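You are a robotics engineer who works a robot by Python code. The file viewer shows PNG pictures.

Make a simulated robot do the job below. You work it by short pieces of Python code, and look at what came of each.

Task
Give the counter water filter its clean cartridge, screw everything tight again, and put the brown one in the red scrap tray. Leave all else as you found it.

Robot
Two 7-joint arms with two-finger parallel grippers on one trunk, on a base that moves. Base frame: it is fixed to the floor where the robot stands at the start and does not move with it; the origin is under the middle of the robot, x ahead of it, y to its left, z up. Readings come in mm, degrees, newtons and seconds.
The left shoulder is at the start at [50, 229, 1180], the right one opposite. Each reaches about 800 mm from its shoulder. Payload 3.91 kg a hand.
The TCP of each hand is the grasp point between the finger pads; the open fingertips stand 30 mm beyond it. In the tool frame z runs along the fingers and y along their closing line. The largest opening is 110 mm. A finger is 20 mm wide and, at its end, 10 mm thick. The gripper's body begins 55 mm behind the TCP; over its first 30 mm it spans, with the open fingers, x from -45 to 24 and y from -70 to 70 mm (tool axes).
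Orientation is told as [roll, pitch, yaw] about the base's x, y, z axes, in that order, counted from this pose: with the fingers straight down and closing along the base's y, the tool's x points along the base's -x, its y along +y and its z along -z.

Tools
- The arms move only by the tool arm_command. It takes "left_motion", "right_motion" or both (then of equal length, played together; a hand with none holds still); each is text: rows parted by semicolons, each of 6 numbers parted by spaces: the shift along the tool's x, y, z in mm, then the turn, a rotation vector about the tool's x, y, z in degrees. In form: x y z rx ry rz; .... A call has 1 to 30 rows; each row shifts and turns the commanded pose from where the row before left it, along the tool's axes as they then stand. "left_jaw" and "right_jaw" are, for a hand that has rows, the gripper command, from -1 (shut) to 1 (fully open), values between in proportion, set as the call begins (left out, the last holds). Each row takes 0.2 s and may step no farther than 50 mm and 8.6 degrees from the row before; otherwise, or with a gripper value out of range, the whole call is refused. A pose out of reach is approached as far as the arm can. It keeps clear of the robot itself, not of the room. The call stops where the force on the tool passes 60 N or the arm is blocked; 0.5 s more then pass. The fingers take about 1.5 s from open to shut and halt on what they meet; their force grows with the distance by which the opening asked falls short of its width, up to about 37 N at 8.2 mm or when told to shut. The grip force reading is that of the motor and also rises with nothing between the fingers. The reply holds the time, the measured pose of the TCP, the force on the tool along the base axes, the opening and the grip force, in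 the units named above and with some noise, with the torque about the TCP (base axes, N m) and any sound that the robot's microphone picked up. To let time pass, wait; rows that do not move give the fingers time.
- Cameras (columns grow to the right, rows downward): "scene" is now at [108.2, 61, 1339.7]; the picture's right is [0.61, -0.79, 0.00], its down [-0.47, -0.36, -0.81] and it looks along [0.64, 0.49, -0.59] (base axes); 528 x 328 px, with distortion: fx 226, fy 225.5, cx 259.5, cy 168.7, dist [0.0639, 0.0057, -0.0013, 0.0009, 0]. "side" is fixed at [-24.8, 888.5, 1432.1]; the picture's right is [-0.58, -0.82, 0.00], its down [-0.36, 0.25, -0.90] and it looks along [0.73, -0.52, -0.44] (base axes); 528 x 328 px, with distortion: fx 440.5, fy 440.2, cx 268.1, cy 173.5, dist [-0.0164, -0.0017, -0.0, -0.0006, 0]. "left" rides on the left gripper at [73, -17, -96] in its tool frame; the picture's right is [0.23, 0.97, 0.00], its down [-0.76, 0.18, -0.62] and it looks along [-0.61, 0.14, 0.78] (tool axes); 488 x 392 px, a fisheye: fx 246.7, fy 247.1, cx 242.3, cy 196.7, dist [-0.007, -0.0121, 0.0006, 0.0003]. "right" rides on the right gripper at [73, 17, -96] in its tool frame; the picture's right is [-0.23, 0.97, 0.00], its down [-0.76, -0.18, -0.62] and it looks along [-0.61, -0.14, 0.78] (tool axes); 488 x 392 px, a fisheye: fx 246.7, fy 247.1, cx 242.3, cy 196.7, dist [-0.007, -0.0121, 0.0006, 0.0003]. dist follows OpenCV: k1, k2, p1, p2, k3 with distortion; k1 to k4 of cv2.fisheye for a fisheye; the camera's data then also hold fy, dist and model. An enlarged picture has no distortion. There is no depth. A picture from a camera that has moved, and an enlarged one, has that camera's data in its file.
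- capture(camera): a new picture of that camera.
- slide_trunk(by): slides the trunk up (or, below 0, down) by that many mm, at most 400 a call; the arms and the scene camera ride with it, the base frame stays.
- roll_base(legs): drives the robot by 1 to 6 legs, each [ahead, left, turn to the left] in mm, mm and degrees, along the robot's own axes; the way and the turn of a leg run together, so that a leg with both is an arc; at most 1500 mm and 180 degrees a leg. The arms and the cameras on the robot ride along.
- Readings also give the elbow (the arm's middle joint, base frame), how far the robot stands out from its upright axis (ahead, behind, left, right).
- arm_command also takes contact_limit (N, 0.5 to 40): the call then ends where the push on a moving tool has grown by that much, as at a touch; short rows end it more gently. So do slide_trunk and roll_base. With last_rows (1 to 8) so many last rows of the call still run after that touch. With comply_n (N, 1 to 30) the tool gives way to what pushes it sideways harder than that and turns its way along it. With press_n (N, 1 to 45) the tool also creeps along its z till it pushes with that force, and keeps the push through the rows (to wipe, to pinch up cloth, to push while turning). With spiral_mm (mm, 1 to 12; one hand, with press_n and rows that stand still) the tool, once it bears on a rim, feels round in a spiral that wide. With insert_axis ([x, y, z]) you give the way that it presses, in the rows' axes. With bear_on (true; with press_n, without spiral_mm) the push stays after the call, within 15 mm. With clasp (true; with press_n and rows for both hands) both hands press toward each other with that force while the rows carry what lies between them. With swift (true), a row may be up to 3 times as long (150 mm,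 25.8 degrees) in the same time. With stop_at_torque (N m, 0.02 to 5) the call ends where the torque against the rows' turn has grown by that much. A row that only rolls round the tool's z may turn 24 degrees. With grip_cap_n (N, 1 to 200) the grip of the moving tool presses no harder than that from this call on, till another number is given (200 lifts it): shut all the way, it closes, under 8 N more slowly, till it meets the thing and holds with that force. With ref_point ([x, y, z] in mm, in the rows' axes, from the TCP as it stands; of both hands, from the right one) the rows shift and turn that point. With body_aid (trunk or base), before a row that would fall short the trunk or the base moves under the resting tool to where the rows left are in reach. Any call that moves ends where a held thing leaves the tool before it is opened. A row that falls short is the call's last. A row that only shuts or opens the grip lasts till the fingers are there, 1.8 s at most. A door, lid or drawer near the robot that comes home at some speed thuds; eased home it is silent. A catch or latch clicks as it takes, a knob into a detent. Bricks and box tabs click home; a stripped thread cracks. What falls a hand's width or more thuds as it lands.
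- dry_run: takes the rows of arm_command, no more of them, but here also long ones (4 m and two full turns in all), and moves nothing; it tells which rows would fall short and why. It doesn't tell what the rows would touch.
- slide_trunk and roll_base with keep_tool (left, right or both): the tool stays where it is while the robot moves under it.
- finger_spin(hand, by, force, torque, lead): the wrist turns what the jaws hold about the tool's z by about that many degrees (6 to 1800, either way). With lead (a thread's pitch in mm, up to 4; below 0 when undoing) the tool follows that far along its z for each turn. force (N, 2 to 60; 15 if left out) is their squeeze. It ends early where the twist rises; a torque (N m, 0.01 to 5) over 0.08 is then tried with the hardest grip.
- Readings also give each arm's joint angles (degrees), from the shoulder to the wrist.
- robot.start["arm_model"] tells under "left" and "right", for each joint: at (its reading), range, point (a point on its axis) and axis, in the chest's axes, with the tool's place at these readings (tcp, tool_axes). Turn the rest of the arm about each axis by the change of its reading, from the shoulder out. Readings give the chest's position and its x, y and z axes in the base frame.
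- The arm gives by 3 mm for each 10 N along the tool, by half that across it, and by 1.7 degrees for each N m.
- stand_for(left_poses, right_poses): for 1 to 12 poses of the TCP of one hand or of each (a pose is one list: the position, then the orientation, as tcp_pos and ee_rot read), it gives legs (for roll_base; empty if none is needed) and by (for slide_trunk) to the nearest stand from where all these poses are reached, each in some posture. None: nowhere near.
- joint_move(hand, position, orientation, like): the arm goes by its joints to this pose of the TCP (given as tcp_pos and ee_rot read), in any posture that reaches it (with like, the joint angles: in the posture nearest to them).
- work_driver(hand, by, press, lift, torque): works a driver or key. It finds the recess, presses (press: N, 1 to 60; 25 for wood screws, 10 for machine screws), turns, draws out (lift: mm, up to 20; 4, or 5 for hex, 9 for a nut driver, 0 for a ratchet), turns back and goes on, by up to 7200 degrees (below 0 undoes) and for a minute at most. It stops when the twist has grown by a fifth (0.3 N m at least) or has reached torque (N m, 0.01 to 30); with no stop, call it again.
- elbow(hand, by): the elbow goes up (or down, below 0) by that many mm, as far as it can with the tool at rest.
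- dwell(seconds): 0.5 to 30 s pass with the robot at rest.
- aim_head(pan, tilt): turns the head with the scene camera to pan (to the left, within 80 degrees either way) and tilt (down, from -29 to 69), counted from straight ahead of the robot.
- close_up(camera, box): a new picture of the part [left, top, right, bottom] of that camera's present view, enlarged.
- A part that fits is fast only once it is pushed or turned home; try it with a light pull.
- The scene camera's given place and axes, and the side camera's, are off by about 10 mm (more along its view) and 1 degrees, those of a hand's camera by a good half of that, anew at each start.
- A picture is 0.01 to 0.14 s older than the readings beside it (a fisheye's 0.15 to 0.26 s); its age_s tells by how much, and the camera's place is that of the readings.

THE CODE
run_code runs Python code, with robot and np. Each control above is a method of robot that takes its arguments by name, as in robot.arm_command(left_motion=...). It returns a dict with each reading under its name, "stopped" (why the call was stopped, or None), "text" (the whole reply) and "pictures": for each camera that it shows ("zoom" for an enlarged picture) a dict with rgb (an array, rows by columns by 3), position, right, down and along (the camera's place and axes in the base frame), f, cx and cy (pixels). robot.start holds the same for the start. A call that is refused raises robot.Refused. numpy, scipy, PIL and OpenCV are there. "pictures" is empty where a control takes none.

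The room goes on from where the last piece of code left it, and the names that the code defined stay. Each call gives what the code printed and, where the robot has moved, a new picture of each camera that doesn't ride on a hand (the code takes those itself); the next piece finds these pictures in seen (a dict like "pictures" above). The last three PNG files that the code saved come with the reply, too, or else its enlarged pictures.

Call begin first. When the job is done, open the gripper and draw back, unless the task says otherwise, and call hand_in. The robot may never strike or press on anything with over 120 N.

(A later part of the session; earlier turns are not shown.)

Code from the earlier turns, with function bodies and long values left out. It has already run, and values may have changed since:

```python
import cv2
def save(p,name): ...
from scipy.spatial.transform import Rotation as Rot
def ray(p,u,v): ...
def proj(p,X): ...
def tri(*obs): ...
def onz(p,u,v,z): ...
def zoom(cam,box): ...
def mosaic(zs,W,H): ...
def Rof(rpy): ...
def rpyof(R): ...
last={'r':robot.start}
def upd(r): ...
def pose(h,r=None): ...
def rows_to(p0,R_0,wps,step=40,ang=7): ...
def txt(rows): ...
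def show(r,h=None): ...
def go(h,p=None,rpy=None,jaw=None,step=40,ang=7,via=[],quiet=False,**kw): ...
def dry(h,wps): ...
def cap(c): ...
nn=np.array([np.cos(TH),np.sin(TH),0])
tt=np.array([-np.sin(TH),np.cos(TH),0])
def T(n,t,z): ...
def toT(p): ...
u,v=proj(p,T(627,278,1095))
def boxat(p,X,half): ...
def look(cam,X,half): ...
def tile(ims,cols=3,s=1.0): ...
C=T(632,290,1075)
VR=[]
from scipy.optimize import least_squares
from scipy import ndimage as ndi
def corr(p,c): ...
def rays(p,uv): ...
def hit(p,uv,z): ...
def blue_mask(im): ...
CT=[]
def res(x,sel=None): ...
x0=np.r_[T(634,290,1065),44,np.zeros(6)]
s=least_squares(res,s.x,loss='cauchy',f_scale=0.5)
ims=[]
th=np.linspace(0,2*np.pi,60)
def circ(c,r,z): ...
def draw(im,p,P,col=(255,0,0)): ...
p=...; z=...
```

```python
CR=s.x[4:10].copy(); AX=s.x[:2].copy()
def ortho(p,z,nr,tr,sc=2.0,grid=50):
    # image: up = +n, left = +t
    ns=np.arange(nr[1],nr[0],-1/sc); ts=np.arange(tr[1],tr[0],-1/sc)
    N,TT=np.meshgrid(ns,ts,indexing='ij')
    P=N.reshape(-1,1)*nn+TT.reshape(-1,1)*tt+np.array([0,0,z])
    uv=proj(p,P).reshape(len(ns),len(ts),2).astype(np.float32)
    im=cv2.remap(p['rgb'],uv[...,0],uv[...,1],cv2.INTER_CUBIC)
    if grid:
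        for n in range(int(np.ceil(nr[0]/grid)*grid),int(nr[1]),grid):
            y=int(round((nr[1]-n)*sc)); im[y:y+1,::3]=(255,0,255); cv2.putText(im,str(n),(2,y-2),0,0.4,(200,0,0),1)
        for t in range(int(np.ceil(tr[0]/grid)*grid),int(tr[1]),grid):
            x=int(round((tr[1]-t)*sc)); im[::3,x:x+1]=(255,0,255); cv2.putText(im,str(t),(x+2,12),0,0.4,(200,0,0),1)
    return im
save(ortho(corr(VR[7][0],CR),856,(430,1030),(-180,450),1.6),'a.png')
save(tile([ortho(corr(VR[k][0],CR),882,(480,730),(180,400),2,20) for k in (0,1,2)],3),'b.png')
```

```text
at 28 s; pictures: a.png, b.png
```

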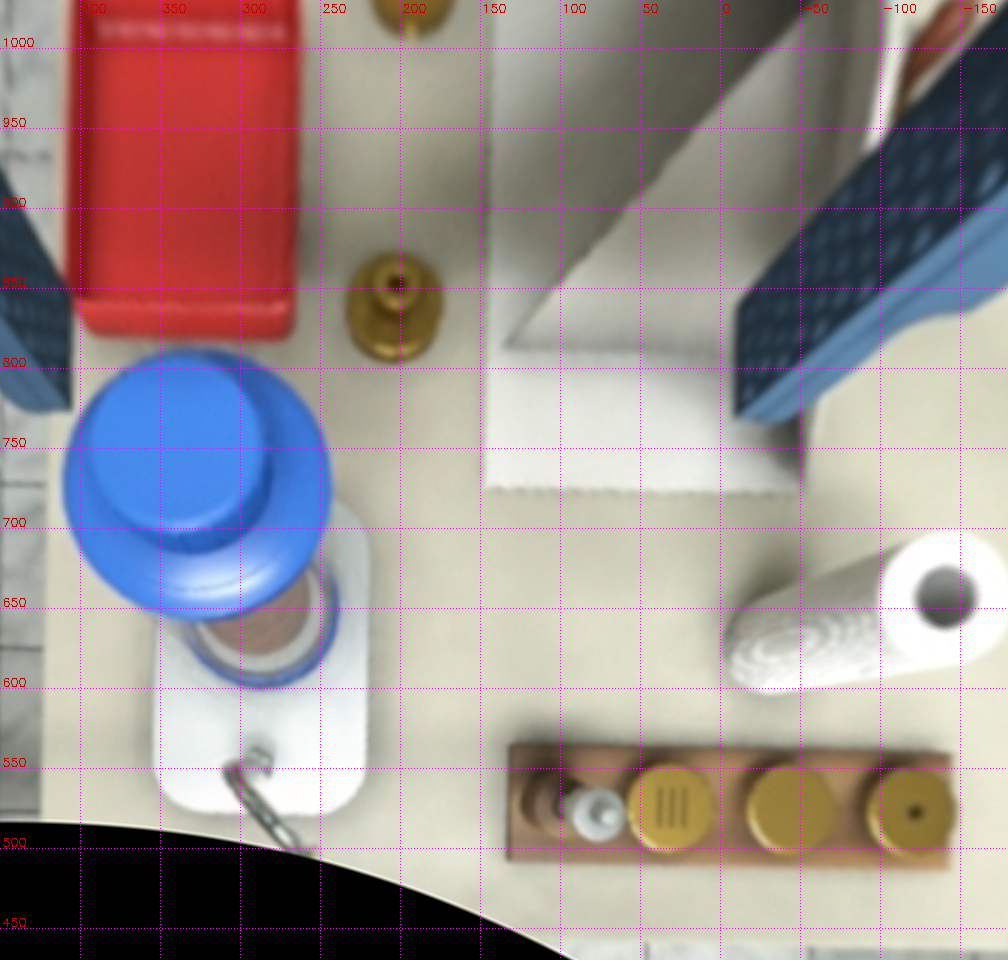

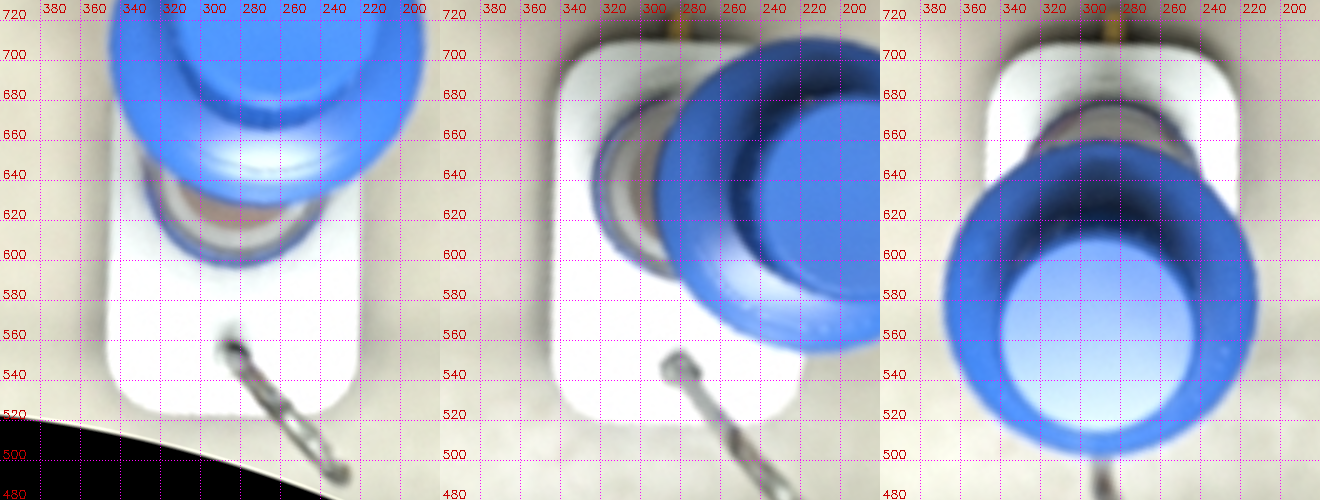

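```python
for i in range(5):
    r=upd(robot.dwell(seconds=0.5)); p=cap('right'); ps=pose('right')
    print(r['right_tcp_pos'],r['right_ee_rot'],r['right_wrist_force'],p['position'],p['along'],(ps[0]+ps[1]@np.array([73,17,-96])).round(1),r['right_joint angles'])
print(robot.capture(camera='right').keys())
```

```text
[449.3, 517.8, 1227.7] [-0.3, 0.3, 19.8] [0.6, 1.5, 0.9] [ 375.9  509.1 1322.5] [ 0.6174  0.0681 -0.7836] [ 375.2  509.7 1324. ] [121.1, -9.6, -94.5, 46.3, -60.8, 104.3, -121.1]
[449.3, 517.7, 1227.7] [-0.3, 0.3, 19.8] [-0.2, -0.1, 0.3] [ 375.9  509.1 1322.5] [ 0.6174  0.0681 -0.7837] [ 375.2  509.6 1324. ] [121.1, -9.6, -94.5, 46.3, -60.8, 104.3, -121.1]
[449.3, 517.7, 1227.7] [-0.3, 0.3, 19.8] [-0.4, 0.4, 0.2] [ 375.9  509.1 1322.5] [ 0.6174  0.0681 -0.7836] [ 375.2  509.6 1324. ] [121.1, -9.6, -94.5, 46.3, -60.8, 104.3, -121.1]
[449.3, 517.8, 1227.7] [-0.3, 0.3, 19.8] [-0.5, 0.2, 0.5] [ 375.8  509.1 1322.5] [ 0.6174  0.0681 -0.7836] [ 375.2  509.7 1324. ] [121.1, -9.6, -94.5, 46.3, -60.8, 104.3, -121.1]
[449.3, 517.8, 1227.7] [-0.3, 0.3, 19.8] [-0.4, 0.5, 1.0] [ 375.8  509.1 1322.5] [ 0.6174  0.0681 -0.7836] [ 375.2  509.7 1324. ] [121.1, -9.6, -94.5, 46.3, -60.8, 104.3, -121.1]
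dict_keys(['stopped', 'text', 'taken', 'pictures'])
at 30 s; pictures: scene, side
```

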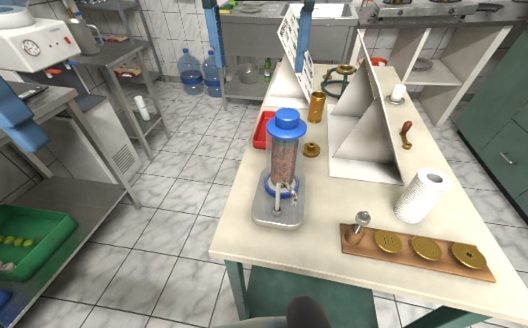

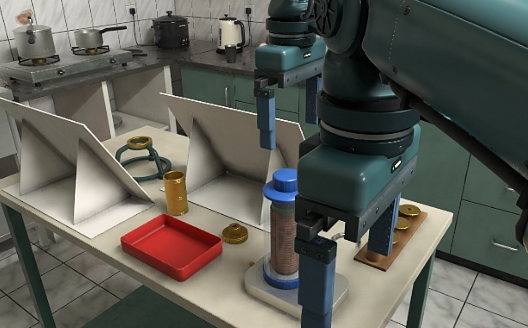

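```python
CAMT={'right':np.array([73,17,-96.]),'left':np.array([73,-17,-96.])}
def camaxes(h,r=robot.start):
    p=r['pictures'][h]; A=np.stack([p['right'],p['down'],p['along']],1); return pose(h,r)[1].T@A
Bs=[pose_[1].T@np.stack([p['right'],p['down'],p['along']],1) for p,z,pose_ in VR]
BR=Rot.from_matrix(Bs).mean().as_matrix(); print(BR.round(4))
print([Rot.from_matrix(BR.T@b).as_rotvec(degrees=True).round(2) for b in Bs])
BL=BR.copy(); BL[1,:]*=-1; BL[:,0]*=-1; print(BL.round(3),camaxes('left').round(3))
CAMB={'right':BR,'left':BL}
def cpose(h,p=None):
    p=p or cap(h); A=np.stack([p['right'],p['down'],p['along']],1); R=Rot.from_matrix(A@CAMB[h].T).as_matrix()
    return np.array(p['position'])-R@CAMT[h],R
r=go('right',[AX[0],AX[1],1220],[0,0,20],jaw=-1)
for i in range(8):
    r=upd(robot.arm_command(right_motion='0 0 5 0 0 0'))
    c=cpose('right'); print(r['right_tcp_pos'],r['right_ee_rot'],c[0].round(1),rpyof(c[1]).round(2),r['chest position'])
```

```text
[[-2.273e-01 -7.617e-01 -6.067e-01]
 [ 9.738e-01 -1.782e-01 -1.411e-01]
 [-6.000e-04 -6.229e-01  7.823e-01]]
[array([0.16, 0.09, 0.  ]), array([ 0.02, -0.03, -0.02]), array([-0.02, -0.01,  0.04]), array([-0.04, -0.05,  0.14]), array([ 0.02,  0.03, -0.05]), array([ 0.01,  0.13, -0.07]), array([-0.09,  0.02, -0.02]), array([ 0.05, -0.21, -0.02]), array([-0.11,  0.03,  0.01])]
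[[ 0.227 -0.762 -0.607]
 [ 0.974  0.178  0.141]
 [ 0.001 -0.623  0.782]] [[ 0.227 -0.762 -0.606]
 [ 0.974  0.178  0.141]
 [ 0.001 -0.622  0.783]]
right [505.0, 483.7, 1222.3] [0.0, 0.0, 19.8] F [-0.4, 0.6, -0.4] M [0.03, -0.04, -0.02] open 59.0 grip 0.1 q [118.9, -4.2, -96.0, 45.1, -63.7, 104.5, -128.3]
  | right joints allow a turn about the tool's z of: [310.0, -40.0]
[505.0, 483.5, 1217.7] [-0.1, 0.0, 19.8] [ 505.7  482.7 1215.7] [-0.09  0.04 19.99] [29.8, 277.8, 1180.1]
[505.0, 482.9, 1211.9] [0.0, 0.0, 19.8] [ 505.5  483.  1211.6] [-0.11 -0.18 19.92] [30.0, 277.8, 1180.1]
[504.3, 484.5, 1207.4] [0.0, 0.0, 19.8] [ 505.9  483.1 1207.3] [-0.2  -0.09 19.96] [29.9, 277.8, 1180.1]
[504.8, 483.6, 1200.4] [0.0, 0.0, 19.8] [ 504.9  483.3 1201. ] [-0.   -0.13 19.98] [30.0, 277.8, 1180.1]
[504.6, 483.9, 1197.0] [0.0, 0.0, 19.8] [ 503.2  482.9 1196.3] [-0.08 -0.08 19.84] [30.0, 277.8, 1180.1]
[506.3, 481.8, 1193.1] [0.0, 0.0, 19.8] [ 505.8  481.9 1191.3] [ 0.   -0.08 19.91] [30.0, 277.8, 1180.1]
[504.6, 483.1, 1188.5] [0.0, 0.0, 19.8] [ 505.3  482.4 1186.2] [-0.06 -0.1  19.82] [30.0, 277.8, 1180.1]
[504.0, 483.0, 1182.9] [0.0, 0.0, 19.8] [ 504.7  483.  1181.9] [-1.000e-02 -1.200e-01  1.995e+01] [30.0, 277.8, 1180.1]
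at 36 s; pictures: scene, side
```

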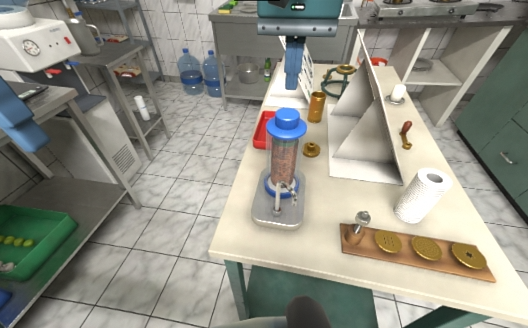

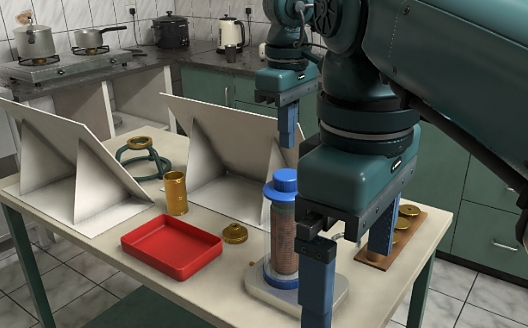

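```python
EST={}
def measure(h,r):
    a=pose(h,r); b=cpose(h); return (a[0]+b[0])/2, Rot.from_matrix([a[1],a[1],b[1]]).mean().as_matrix()
def reset(h,r=None):
    m=measure(h,r or last['r']); EST[h]=[m[0],m[1],0.3]
def applyrows(p,R,rows):
    for r_ in rows:
        p=p+R@np.array(r_[:3]); R=R@Rot.from_rotvec(r_[3:],degrees=True).as_matrix()
    return p,R
def send(h,rows,jaw=None,**kw):
    a={h+'_motion':txt(rows)}
    if jaw is not None: a[h+'_jaw']=jaw
    r=upd(robot.arm_command(**a,**kw))
    p,R,v=EST[h]; p1,R1=applyrows(p,R,rows); m=measure(h,r)
    if r['stopped'] or any(k in kw for k in('press_n','comply_n','ref_point')) or np.linalg.norm(m[0]-p1)>4: EST[h]=[m[0],m[1],0.3]
    else:
        v+=0.01+(0.002*np.linalg.norm(p1-p))**2; K=v/(v+0.3)
        dR=Rot.from_matrix(R1.T@m[1]).as_rotvec()*0.4
        EST[h]=[p1+K*(m[0]-p1),R1@Rot.from_rotvec(dR).as_matrix(),v*(1-K)]
    return r
def go(h,p=None,rpy=None,jaw=None,step=40,ang=8,via=[],quiet=False,hold=0,**kw):
    p0,R_0,_=EST[h]
    p1=p0 if p is None else np.array(p,float); R1=R_0 if rpy is None else (Rof(rpy) if np.ndim(rpy)==1 else rpy)
    rows=rows_to(p0,R_0,[(np.array(a,float),Rof(b) if np.ndim(b)==1 else b) for a,b in via]+[(p1,R1)],step,ang)+[[0]*6]*hold
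    while rows:
        r=send(h,rows[:30],jaw,**kw); rows=rows[30:]
        if r['stopped']: break
    if not quiet or r['stopped']: st(h,r)
    return r
def st(h,r=None):
    r=r or last['r']
    print(h,'est',EST[h][0].round(1),'T',toT(EST[h][0]),rpyof(EST[h][1]).round(1),'F',r[h+'_wrist_force'],'M',r[h+'_moment'],'open',r[h+'_opening'],'grip',r[h+'_grip_force'])
    if r.get('stopped'): print('  STOPPED',r['stopped'])
    extra=[l for l in r['text'].split('\n') if not l.startswith(('left_','right_','time_s','trunk travel','robot x','stands out','chest ','head pan','right joints allow','left joints allow'))]
    if extra: print('  |',' | '.join(extra))
def jawv(mm): return mm/55-1
def A(z,dx=0,dy=0): return np.array([AX[0]+dx,AX[1]+dy,z])
reset('left'); reset('right'); EST['right'][0]=np.array([505.0,483.1,1182.0]); EST['right'][2]=0.05
r=go('right',A(1155),[0,0,20])
r=go('right',A(1125),[0,0,20],step=2,contact_limit=3)
r=upd(robot.dwell(seconds=0.5)); show(r,'right')
```

```text
right est [ 502.8  484.2 1155. ] T [ 638.1  283.1 1155. ] [-0.  -0.  19.9] F [-0.7, 0.3, 0.3] M [0.01, -0.03, 0.03] open 0.0 grip 26.9
right est [ 502.1  484.1 1131.6] T [ 637.4  283.2 1131.6] [-0.  -0.  19.9] F [0.8, -1.0, 0.0] M [-0.01, -0.01, -0.02] open 0.0 grip 26.4
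  STOPPED stopped in row 14 (right hand): the force on the tool changed by as much as was asked; the commanded pose now lies on the row's line, as far along as the tool got
  | stopped in row 14 (right hand): the force on the tool changed by as much as was asked; the commanded pose now lies on the row's line, as far along as the tool got
right [502.2, 484.2, 1131.1] [0.0, 0.0, 19.8] F [0.5, -0.1, 0.9] M [0.04, -0.03, 0.01] open 0.0 grip 26.6 q [112.7, 0.9, -100.3, 59.9, -65.6, 93.2, -121.9]
at 40 s; pictures: scene, side
```

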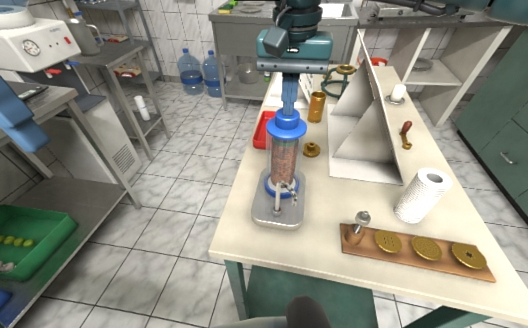

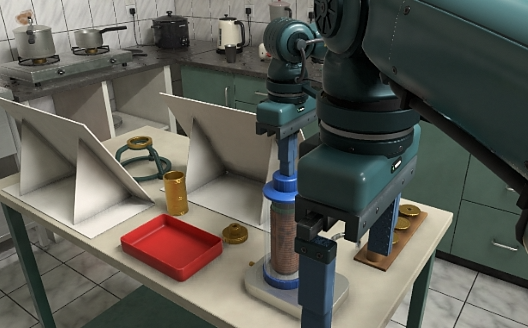

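```python
r=go('right',A(1150),[0,0,20])
r=go('right',jaw=jawv(72),hold=4)
# knob top face from the two bright views
KT=[]
for k in (2,3):
    z=VR[k][1]; im=z['rgb'].astype(float); u,v=proj(corr(z,CR),A(1106))
    m=(im.sum(2)>470)&(im[...,2]>200); m=ndi.binary_opening(m,iterations=3); lab,_=ndi.label(m); m=lab==lab[int(v),int(u)]
    cs,_=cv2.findContours(m.astype(np.uint8),cv2.RETR_EXTERNAL,cv2.CHAIN_APPROX_NONE); KT.append((k,max(cs,key=cv2.contourArea)[::4,0,:].astype(float)))
def res2(x):
    o=[res(x[:10])]
    for k,c in KT:
        X=hit(corr(VR[k][1],x[4:10]),c,x[11]); o.append(np.hypot(X[:,0]-x[0],X[:,1]-x[1])-x[10])
    return np.concatenate(o)
s2=least_squares(res2,np.r_[s.x,22,1106],loss='cauchy',f_scale=0.5); print(s2.x.round(2).tolist())
for tp in (45,60):
  for q in [(560,470,1000)]:
    print(tp); dry('left',[(T(450,560,1150),[0,0,-25]),(T(*q),[0,-tp,-70])])
print(Rof([0,-45,-70]).round(2))
```

```text
right est [ 502.6  483.7 1150. ] T [ 637.7  282.6 1150. ] [ 0.  -0.1 20.2] F [-0.2, -0.2, 0.0] M [0.01, 0.0, -0.02] open 0.0 grip 26.8
right est [ 502.6  483.5 1150.2] T [ 637.7  282.5 1150.2] [ 0.  -0.1 20.3] F [0.5, 0.1, 0.1] M [0.0, -0.04, 0.01] open 72.3 grip 0.0
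[502.76, 484.41, 1081.8, 41.27, -3.48, 4.98, 0.09, 0.15, -0.57, 0.84, 28.66, 1143.47]
45
left hand would fall short: row 2 (row 2: joint 1, 7 at its end (1 is at the shoulder); short by 203.0 mm and 62.0 degrees; another posture of the arm reaches the last pose; with body_aid the robot looks for a place from which the rows are in reach)
60
left hand would fall short: row 2 (row 2: joint 1, 7 at its end (1 is at the shoulder); short by 203.0 mm and 73.0 degrees; another posture of the arm reaches the last pose; with body_aid the robot looks for a place from which the rows are in reach)
[[-0.24  0.94  0.24]
 [ 0.66  0.34 -0.66]
 [-0.71  0.   -0.71]]
at 43 s; pictures: scene, side
```

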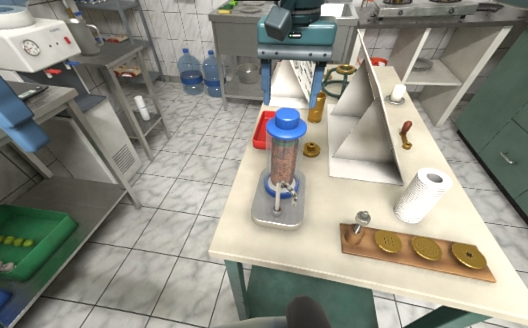

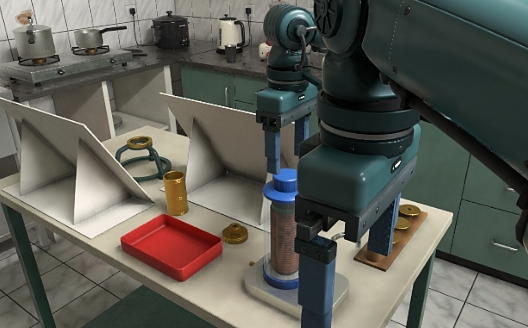

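```python
ims=[]
for k in (3,5):
    z=VR[k][1]; im=z['rgb'].copy(); q=corr(z,CR)
    for zz,col in ((1101,(255,0,0)),(1106,(0,255,0))): draw(im,q,circ(AX,21.5,zz),col)
    ims.append(im)
save(tile(ims,2,1.4),'a.png')
AM=robot.start['arm_model']
def fk(h,q,r=None):
    r=r or last['r']; m=AM[h]; R=np.eye(3); t=np.zeros(3); pts=[]
    for i in range(7):
        a=np.array(m['axis'][i]); a=a/np.linalg.norm(a); p=np.array(m['point'][i]); pts.append(R@p+t)
        Ri=Rot.from_rotvec(a*(q[i]-m['at'][i]),degrees=True).as_matrix()
        t=R@(p-Ri@p)+t; R=R@Ri
    C=np.array(r['chest axes']).T; c=np.array(r['chest position'])
    return C@(R@np.array(m['tcp'])+t)+c, C@R@np.array(m['tool_axes']).T, [C@p+c for p in pts]
for h in('left','right'):
    f=fk(h,last['r'][h+'_joint angles']); print(f[0].round(1),rpyof(Rot.from_matrix(f[1]).as_matrix()).round(1),last['r'][h+'_tcp_pos'],f[2][3].round(0),last['r'][h+'_elbow'])
def ik(h,p,R,q0,w=0.02):
    rg=np.array(AM[h]['range']); mid=rg.mean(1); half=(rg[:,1]-rg[:,0])/2
    def f(q):
        a,b,_=fk(h,q); return np.r_[a-p,3*Rot.from_matrix(R.T@b).as_rotvec(degrees=True),2*((q-mid)/half)**4]
    s=least_squares(f,np.clip(q0,rg[:,0]+1,rg[:,1]-1),bounds=(rg[:,0],rg[:,1]),max_nfev=60)
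    return s.x,np.linalg.norm(s.fun[:6]),np.min(np.minimum(s.x-rg[:,0],rg[:,1]-s.x))
def iks(h,p,rpy,n=10):
    R=Rof(rpy) if np.ndim(rpy)==1 else rpy; rg=np.array(AM[h]['range']); out=[]; rs=np.random.RandomState(0)
    for i in range(n):
        q,e,mg=ik(h,np.array(p,float),R,rs.uniform(rg[:,0],rg[:,1]))
        if e<2 and not any(np.abs(q-o).max()<15 for o in out):
            out.append(q); print('  ',q.round(0),'margin',round(mg),'elbow',toT(fk(h,q)[2][3]).round(0))
    return out
for pos,rpy in [((560,470,1000),[0,-45,-70]),((520,430,1000),[0,-45,-25]),((545,345,905),[0,-45,-25]),((638,283,1000),[0,-55,-10]),((880,340,970),[0,-55,10])]:
    print(pos,rpy); iks('left',T(*pos),rpy)
```

```text
[ 165.5  671.7 1215.8] [ 0.1 -0.1 20.4] [164.8, 672.8, 1215.4] [-120.  746. 1345.] [-117.2, 748.0, 1346.4]
[ 502.   482.9 1150. ] [ 0.1 -0.1 20.4] [502.8, 482.8, 1151.2] [ 417.  196. 1303.] [416.9, 197.7, 1302.9]
(560, 470, 1000) [0, -45, -70]
   [ 76.  67. -81. 103. -56.  64. 114.] margin 41 elbow [ 303.  760. 1150.]
   [ 51.  62. -49. 103. 113. -75. -59.] margin 40 elbow [ 300.  749. 1092.]
   [ 124.  -13.  144.  103. -103.  -86. -159.] margin 3 elbow [ 433.  422. 1337.]
   [ -43.  144.    7.  103. -163.  -47. -121.] margin 1 elbow [ 359.  660. 1351.]
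(520, 430, 1000) [0, -45, -25]
   [  59.   75.  -68.  137. -115.   47. -159.] margin 7 elbow [ 258.  775. 1136.]
   [  88.   76.  -99.  137. -116.   41. -155.] margin 7 elbow [ 265.  776. 1174.]
   [ 35.  69. -41. 137.  65. -56.  16.] margin 7 elbow [ 251.  766. 1089.]
   [ -41.  120.   23.  137. -131.   20. -128.] margin 7 elbow [ 292.  744. 1291.]
   [ 17.  54. -17. 137.  62. -72.   7.] margin 7 elbow [ 243.  728. 1007.]
(545, 345, 905) [0, -45, -25]
   [  64.   53.  -91.  126. -145.   44. -137.] margin 18 elbow [ 350.  719. 1093.]
   [   3.    5.  -12.  126. -152.   87.  157.] margin 12 elbow [208. 506. 873.]
   [ 36.  49. -59. 126.  39. -55.  24.] margin 18 elbow [ 307.  703. 1011.]
   [  9.  23. -24. 126.  35. -76.  -6.] margin 18 elbow [235. 596. 899.]
   [ 23.  41. -43. 126.  39. -64.  12.] margin 18 elbow [277. 673. 961.]
(638, 283, 1000) [0, -55, -10]
   [  79.   37.  -92.  115. -150.   55. -113.] margin 14 elbow [ 426.  651. 1131.]
   [ 84.  36. -96. 115.  30. -53.  70.] margin 29 elbow [ 430.  650. 1149.]
   [ 62.  34. -72. 115.  29. -62.  51.] margin 29 elbow [ 408.  642. 1059.]
   [ 34.  17. -39. 115.  21. -76.  21.] margin 29 elbow [353. 559. 940.]
(880, 340, 970) [0, -55, 10]
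   [  86.   10. -107.   47. -125.   30. -125.] margin 33 elbow [ 478.  519. 1154.]
   [ 59. -23.  26.  47. 159.  46. 164.] margin 0 elbow [ 428.  369. 1045.]
   [ 67.   7. -56.  47.  28. -44.  30.] margin 30 elbow [ 460.  506. 1068.]
   [ 59.  -2. -27.  47.  11. -48.  14.] margin 21 elbow [ 445.  464. 1035.]
   [ 73.  10. -72.  47.  37. -40.  39.] margin 33 elbow [ 467.  518. 1094.]
at 43 s; pictures: a.png
```

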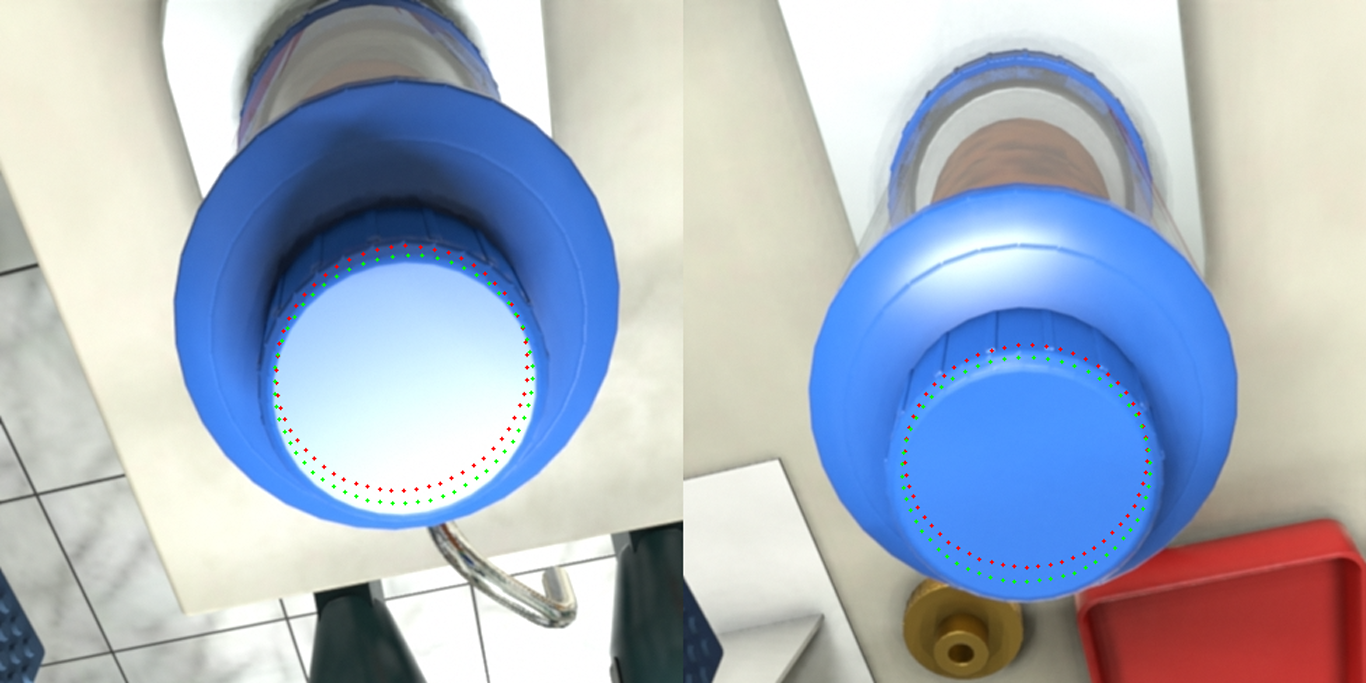

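```python
r=upd(robot.joint_move(hand='left',position=T(520,600,1130).tolist(),orientation=[0,-45,-60],like=[55,70,-50,105,105,-70,-45])); show(r,'left'); print(toT(r['left_elbow'])); reset('left')
p=cap('right'); pt,Rt=cpose('right',p)
w=last['r']['right_opening']/2
tips=np.array([[x,y,zz] for x in(-10,10) for y in (-w,w,-w-10,w+10) for zz in (30,)])
ims=[]
for sgn in (-1,1):
    z=zoom('right',boxat(p,pt+Rt@np.array([0,sgn*(w+3),22]),40)); im=z['rgb'].copy()
    CR2=CR.copy(); CR2[:3]+=BR.T@np.array([0,0,9.])
    draw(im,corr(z,CR),pt+tips@Rt.T,(255,0,0)); draw(im,corr(z,CR2),pt+tips@Rt.T,(0,255,0)); ims.append(im)
save(tile(ims,2,1.4),'a.png'); save(cap('left'),'left.png')
```

```text
left [282.9, 741.4, 1131.6] [-0.1, -44.8, -59.7] F [-0.2, 0.0, 0.0] M [-0.03, -0.01, 0.02] open 109.9 grip 0.1 q [42.2, 81.0, -22.0, 101.4, 126.8, -88.7, -57.1]
[ 220.9  785.4 1157.1]
at 48 s; pictures: scene, side, a.png, left.png
```

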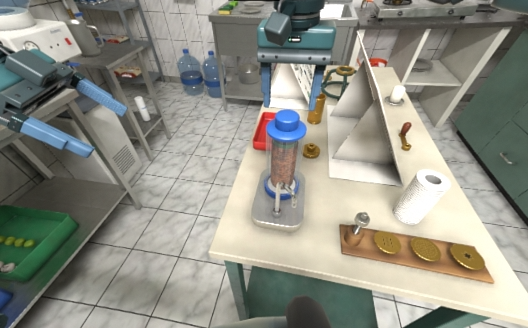

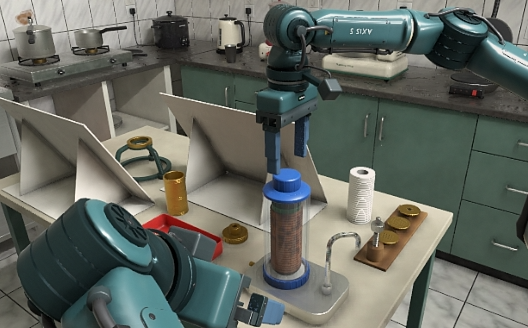

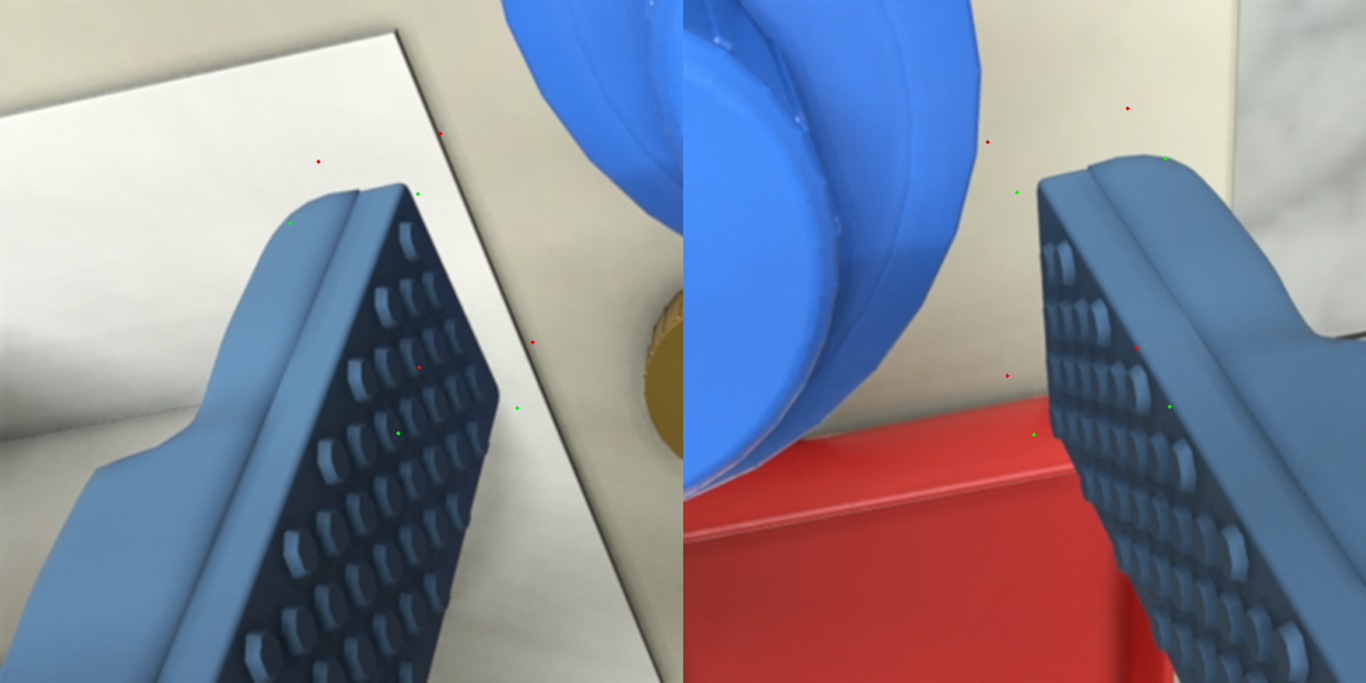

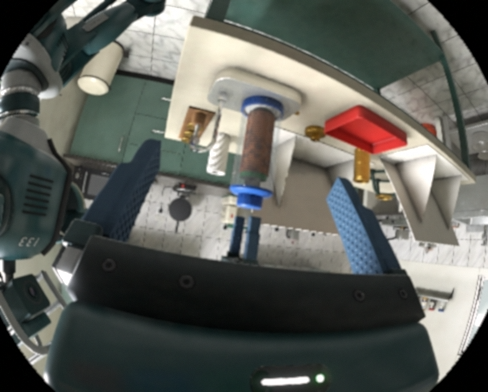

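```python
CR[:3]+=BR.T@np.array([0,0,8.])
r=go('left',T(590,470,1050),[0,-45,-62]); print(r['left_joint angles'],toT(r['left_elbow']))
r=go('right',A(1115),[0,0,20],step=10,contact_limit=5)
def up(z): return np.ascontiguousarray((z['rgb'] if isinstance(z,dict) else z)[::-1,::-1])
p,z=look('left',A(1085),45); p,z2=look('left',A(990),140); pr,zr=look('right',A(1100),75)
save(tile([up(z),up(z2),zr],3),'a.png')
```

```text
left est [ 394.1  643.9 1048.7] T [ 590.6  470.3 1048.7] [  0.  -45.1 -62.1] F [0.7, 0.3, 0.0] M [-0.01, 0.01, 0.03] open 109.9 grip 0.0
[48.7, 55.0, -34.5, 100.8, 104.5, -82.1, -47.4] [ 320.9  730.5 1072.3]
right est [ 502.9  484.7 1115. ] T [ 638.4  283.4 1115. ] [ 0. -0. 20.] F [0.2, 0.1, 0.1] M [0.0, 0.01, -0.01] open 72.3 grip 0.0
at 51 s; pictures: scene, side, a.png
```

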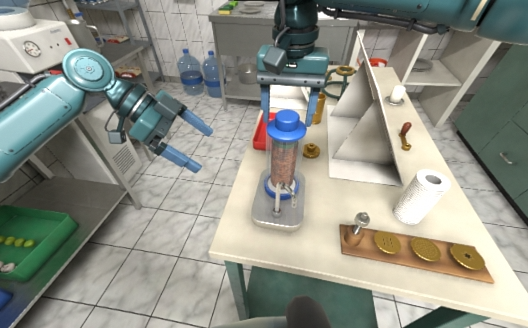

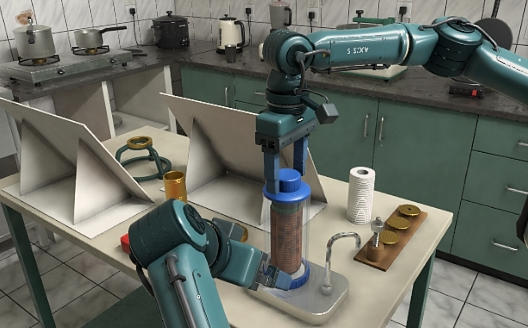

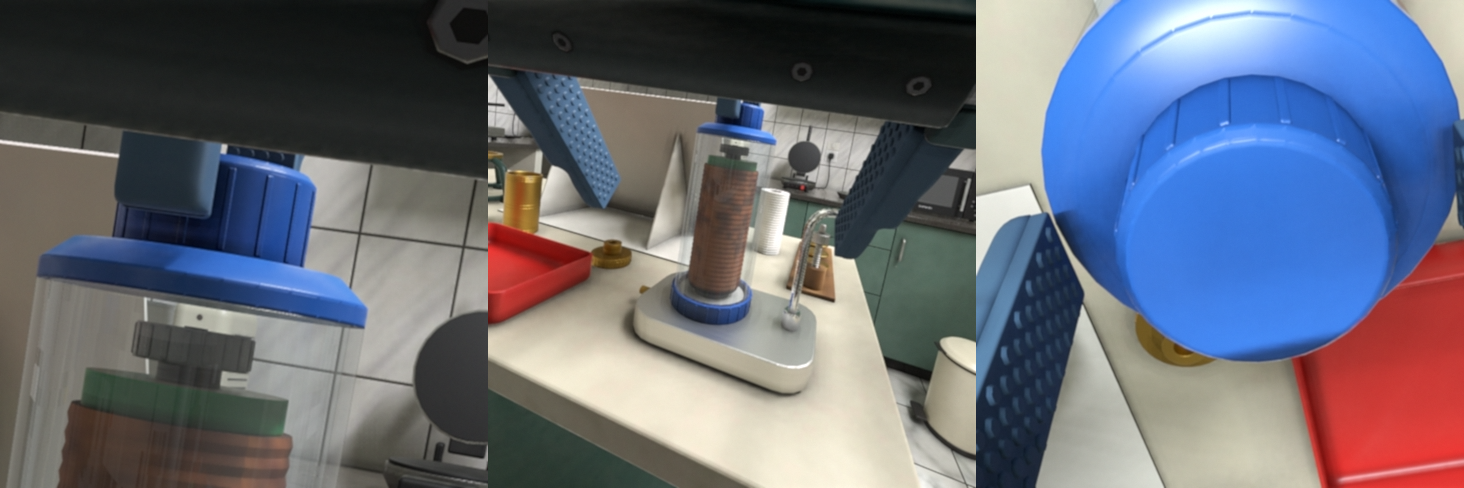

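```python
r=go('right',A(1112),[0,0,20],step=2,contact_limit=5)
pl0=cap('left'); BOXB=boxat(pl0,T(615,300,885),70); zb0=zoom('left',BOXB)
r=go('right',jaw=-1,hold=3)
for i in range(3):
    r=send('right',[[0,0,0,0,0,-2]]*2); st('right')
zb1=zoom('left',BOXB)
d=cv2.absdiff(zb0['rgb'],zb1['rgb'])
save(tile([up(zb0),up(zb1),up(np.clip(d.astype(int)*4,0,255).astype(np.uint8))],3),'a.png')
```

```text
right est [ 502.9  484.6 1111.9] T [ 638.3  283.4 1111.9] [ 0. -0. 20.] F [-0.7, -0.3, 0.5] M [0.01, 0.01, 0.0] open 72.3 grip 0.0
right est [ 502.9  484.8 1111.8] T [ 638.4  283.5 1111.8] [ 0.  -0.1 20. ] F [0.1, 0.3, -0.1] M [-0.03, -0.01, -0.01] open 47.1 grip 36.7
right est [ 503.1  484.9 1111.6] T [ 638.6  283.6 1111.6] [ 0.  -0.1 23.8] F [-1.4, -0.9, 0.1] M [0.0, 0.0, -0.37] open 47.1 grip 36.6
right est [ 503.1  484.9 1111.6] T [ 638.6  283.6 1111.6] [ 0.  -0.1 27.6] F [-0.2, -1.5, 0.7] M [0.02, 0.02, -0.34] open 47.1 grip 36.4
right est [ 503.3  484.9 1111.4] T [ 638.7  283.5 1111.4] [ 0.  -0.1 31.5] F [-1.0, -0.4, 0.9] M [0.01, -0.06, -0.28] open 47.1 grip 37.3
at 57 s; pictures: scene, side, a.png
```

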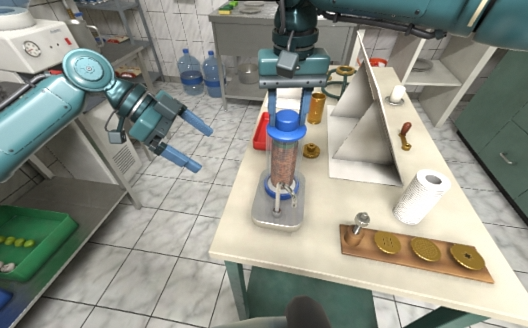

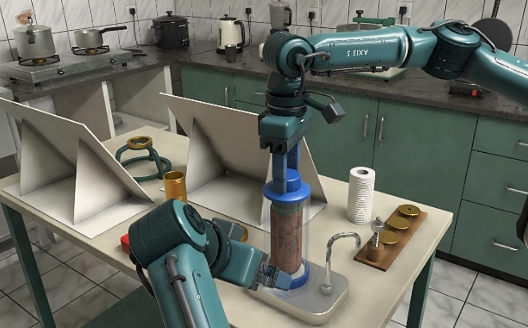

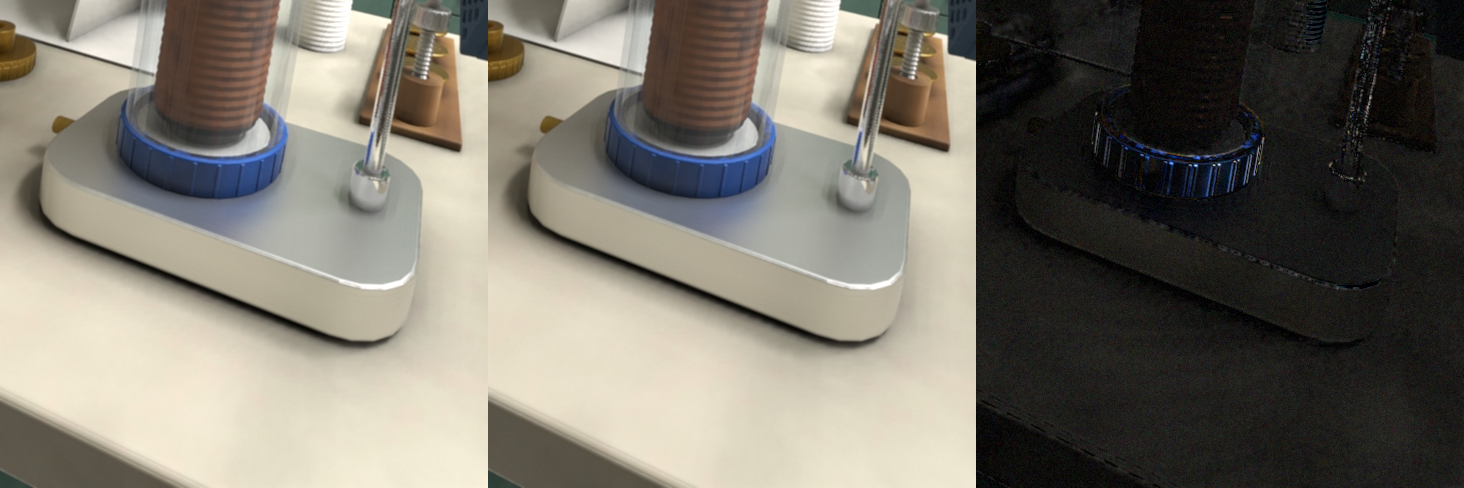

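```python
ang={'housing':-11.5}
def turn(h,deg,lead=0,per=8,name=None,**kw):
    # deg>0 tightens (clockwise from above); lead mm per turn
    n=int(np.ceil(abs(deg)/per)); R_=EST[h][1].copy()
    r=send(h,[[0,0,lead*deg/n/360,0,0,deg/n]]*n,**kw)
    got=Rot.from_matrix(R_.T@EST[h][1]).as_rotvec(degrees=True)[2]
    if abs(deg)>170 and not r['stopped']: got=deg
    if name: ang[name]=ang.get(name,0)+got
    print('ang',round(ang.get(name,0)),'pos',EST[h][0].round(1),'yaw',rpyof(EST[h][1])[2].round(0),'F',r[h+'_wrist_force'],'M',r[h+'_moment'],'op',r[h+'_opening'],'q7',r[h+'_joint angles'][6],r['stopped'] or '',[l for l in r['text'].split('\n') if 'sound' in l.lower() or 'heard' in l.lower()] or '')
    return r
for i in range(3): turn('right',-10,3,per=4,name='housing')
r=go('right',jaw=jawv(62),hold=3)
for i in range(2): r=send('right',[[0,0,0,0,0,22.5]]*7)
r=go('right',A(1112.5),[0,0,-253])
print(r['right_joint angles'])
r=go('right',jaw=-1,hold=3)
for i in range(7): turn('right',-45,3,name='housing')
```

```text
ang -22 pos [ 503.4  484.9 1111.5] yaw 42.0 F [0.2, -0.4, -1.2] M [0.01, 0.03, -0.11] op 47.1 q7 -142.2  
ang -32 pos [ 503.3  484.9 1111.5] yaw 52.0 F [-1.0, -1.0, -1.0] M [0.01, -0.02, -0.04] op 47.1 q7 -152.4  
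ang -42 pos [ 503.3  485.  1111.5] yaw 62.0 F [-1.2, -1.3, -2.9] M [0.03, 0.02, -0.01] op 47.1 q7 -162.1  
right est [ 503.3  485.1 1111.6] T [ 638.9  283.7 1111.6] [-0.  -0.1 61.9] F [0.5, -0.2, 0.1] M [0.0, 0.02, -0.03] open 62.3 grip 0.0
right est [ 502.7  484.6 1112.5] T [ 638.1  283.4 1112.5] [-0.000e+00  1.000e-01  1.071e+02] F [0.7, -0.4, 0.6] M [0.0, -0.03, -0.01] open 62.3 grip 0.1
[125.0, -5.2, -127.8, 61.7, -39.1, 78.0, 142.0]
right est [ 502.8  484.7 1112.6] T [ 638.2  283.5 1112.6] [-1.000e-01  1.000e-01  1.072e+02] F [0.0, 0.2, -0.3] M [0.0, 0.04, -0.01] open 47.4 grip 36.9
ang -87 pos [ 503.   485.  1112.9] yaw 152.0 F [2.1, 1.5, -0.1] M [-0.03, 0.0, -0.07] op 47.4 q7 100.6  
ang -132 pos [ 503.   485.1 1113.4] yaw -163.0 F [2.3, 1.8, -0.3] M [0.02, 0.02, -0.04] op 47.4 q7 58.0  
ang -177 pos [ 503.   485.2 1113.8] yaw -118.0 F [2.0, 2.2, 0.9] M [-0.05, 0.06, -0.04] op 47.4 q7 15.0  
ang -222 pos [ 503.1  485.3 1114.2] yaw -73.0 F [1.5, 4.1, -2.4] M [-0.04, 0.01, -0.01] op 47.4 q7 -28.8  
ang -267 pos [ 503.1  485.3 1114.7] yaw -28.0 F [1.6, 1.9, -2.9] M [0.02, 0.03, -0.04] op 47.4 q7 -72.8  
ang -312 pos [ 503.1  485.2 1115. ] yaw 17.0 F [-0.8, -0.8, -4.6] M [0.03, -0.03, -0.09] op 47.4 q7 -117.2  
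ang -357 pos [ 503.1  485.1 1115.4] yaw 62.0 F [-1.4, -0.2, -5.4] M [-0.03, -0.01, -0.04] op 47.4 q7 -161.6
at 78 s; pictures: scene, side
```

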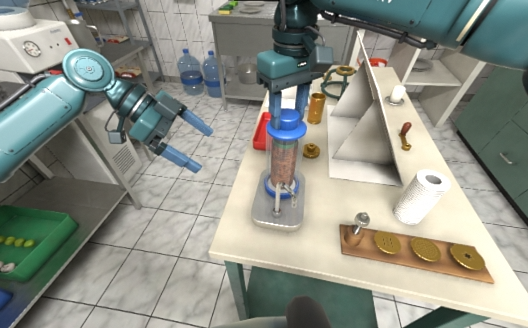

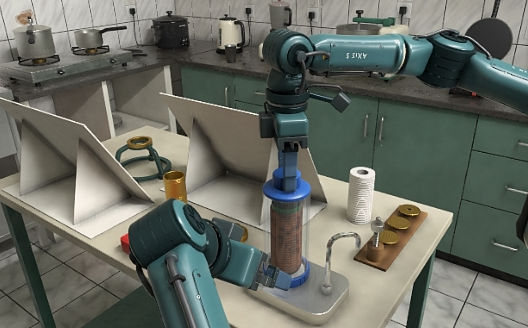

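```python
r=go('right',jaw=jawv(62),hold=3)
zb2=zoom('left',BOXB)
def backstroke(h,deg,p,yaw):
    n=int(np.ceil(abs(deg)/23)); send(h,[[0,0,0,0,0,deg/n]]*n)
    return go(h,p,[0,0,yaw],quiet=True)
r=backstroke('right',315,A(1114.5),-253)
r=go('right',jaw=-1,hold=3)
for i in range(7): turn('right',-45,2.5,name='housing')
zb3=zoom('left',BOXB)
save(tile([up(x)[60:260,80:340] for x in(zb1,zb2,zb3)],3,2),'a.png')
```

```text
right est [ 503.   485.  1115.4] T [ 638.6  283.8 1115.4] [-0.1  0.1 62.2] F [0.9, 0.0, -1.2] M [-0.03, -0.01, 0.0] open 61.8 grip 0.1
right est [ 502.9  484.4 1114.9] T [ 638.2  283.2 1114.9] [ 2.000e-01 -1.000e-01  1.069e+02] F [2.0, 2.3, 0.7] M [-0.02, 0.03, 0.04] open 47.3 grip 36.6
ang -402 pos [ 503.   484.4 1115.4] yaw 152.0 F [3.3, 1.5, -0.3] M [0.03, 0.02, -0.01] op 47.3 q7 102.3  
ang -447 pos [ 503.1  484.5 1115.7] yaw -163.0 F [4.6, 6.0, -0.4] M [0.0, 0.04, -0.05] op 47.3 q7 59.5  
ang -492 pos [ 503.2  484.6 1116.2] yaw -118.0 F [3.6, 4.7, 0.4] M [-0.03, 0.06, -0.07] op 47.3 q7 16.0  
ang -537 pos [ 503.1  484.6 1116.7] yaw -73.0 F [-0.6, 2.5, -2.3] M [0.16, -0.23, -0.08] op 47.3 q7 -28.1  
ang -582 pos [ 503.1  484.6 1117.1] yaw -28.0 F [0.0, 3.0, -2.8] M [0.19, -0.23, -0.05] op 47.3 q7 -72.1  
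ang -627 pos [ 503.1  484.7 1117.6] yaw 17.0 F [0.7, 3.3, -4.2] M [0.19, -0.25, -0.02] op 47.3 q7 -116.4  
ang -672 pos [ 503.   484.7 1118.2] yaw 62.0 F [1.7, 2.8, -5.8] M [0.06, 0.0, -0.04] op 47.3 q7 -161.2
at 95 s; pictures: scene, side, a.png
```

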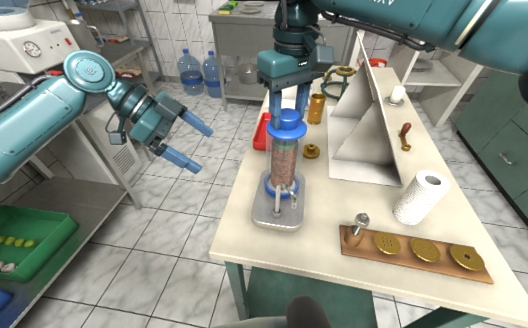

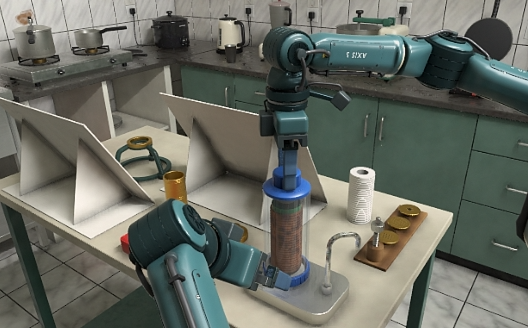

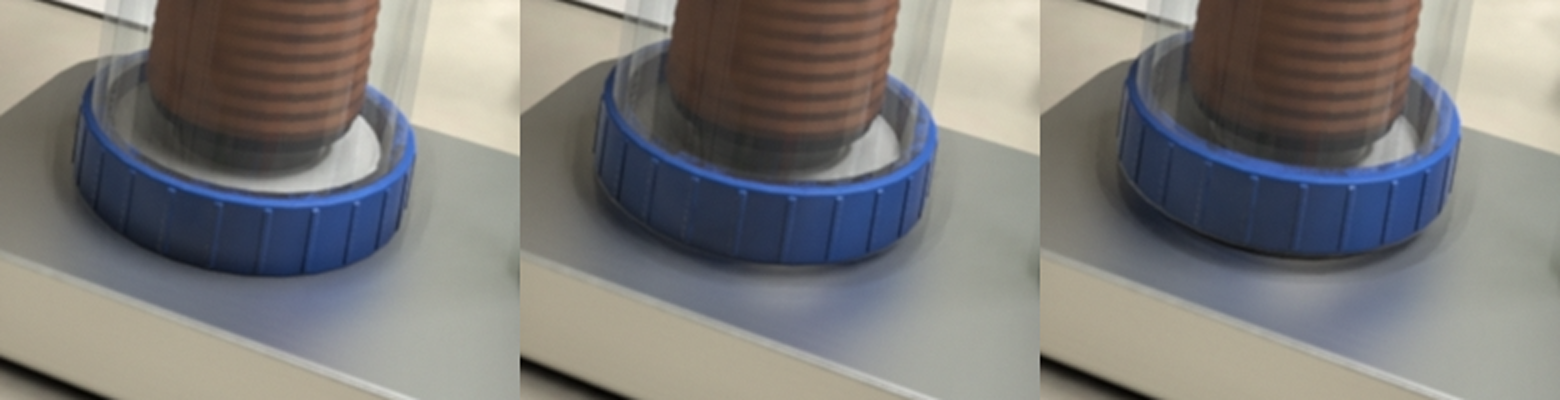

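```python
for i in range(4):
    r=go('right',EST['right'][0]+[0,0,1.5],hold=2,contact_limit=8)
    if r['stopped'] or r['right_wrist_force'][2]<-12: break
zb4=zoom('left',BOXB)
save(tile([up(x)[60:260,80:340] for x in(zb3,zb4)],3,2),'a.png')
```

```text
right est [ 502.9  484.6 1119.6] T [ 638.4  283.4 1119.6] [ 0.1 -0.1 62.1] F [1.8, 1.4, -8.0] M [0.01, -0.01, 0.0] open 47.3 grip 36.5
right est [ 502.9  484.6 1120.8] T [ 638.3  283.3 1120.8] [ 0.1 -0.  62.1] F [-0.1, 0.5, -12.9] M [0.03, -0.07, 0.04] open 47.3 grip 37.1
at 97 s; pictures: scene, side, a.png
```

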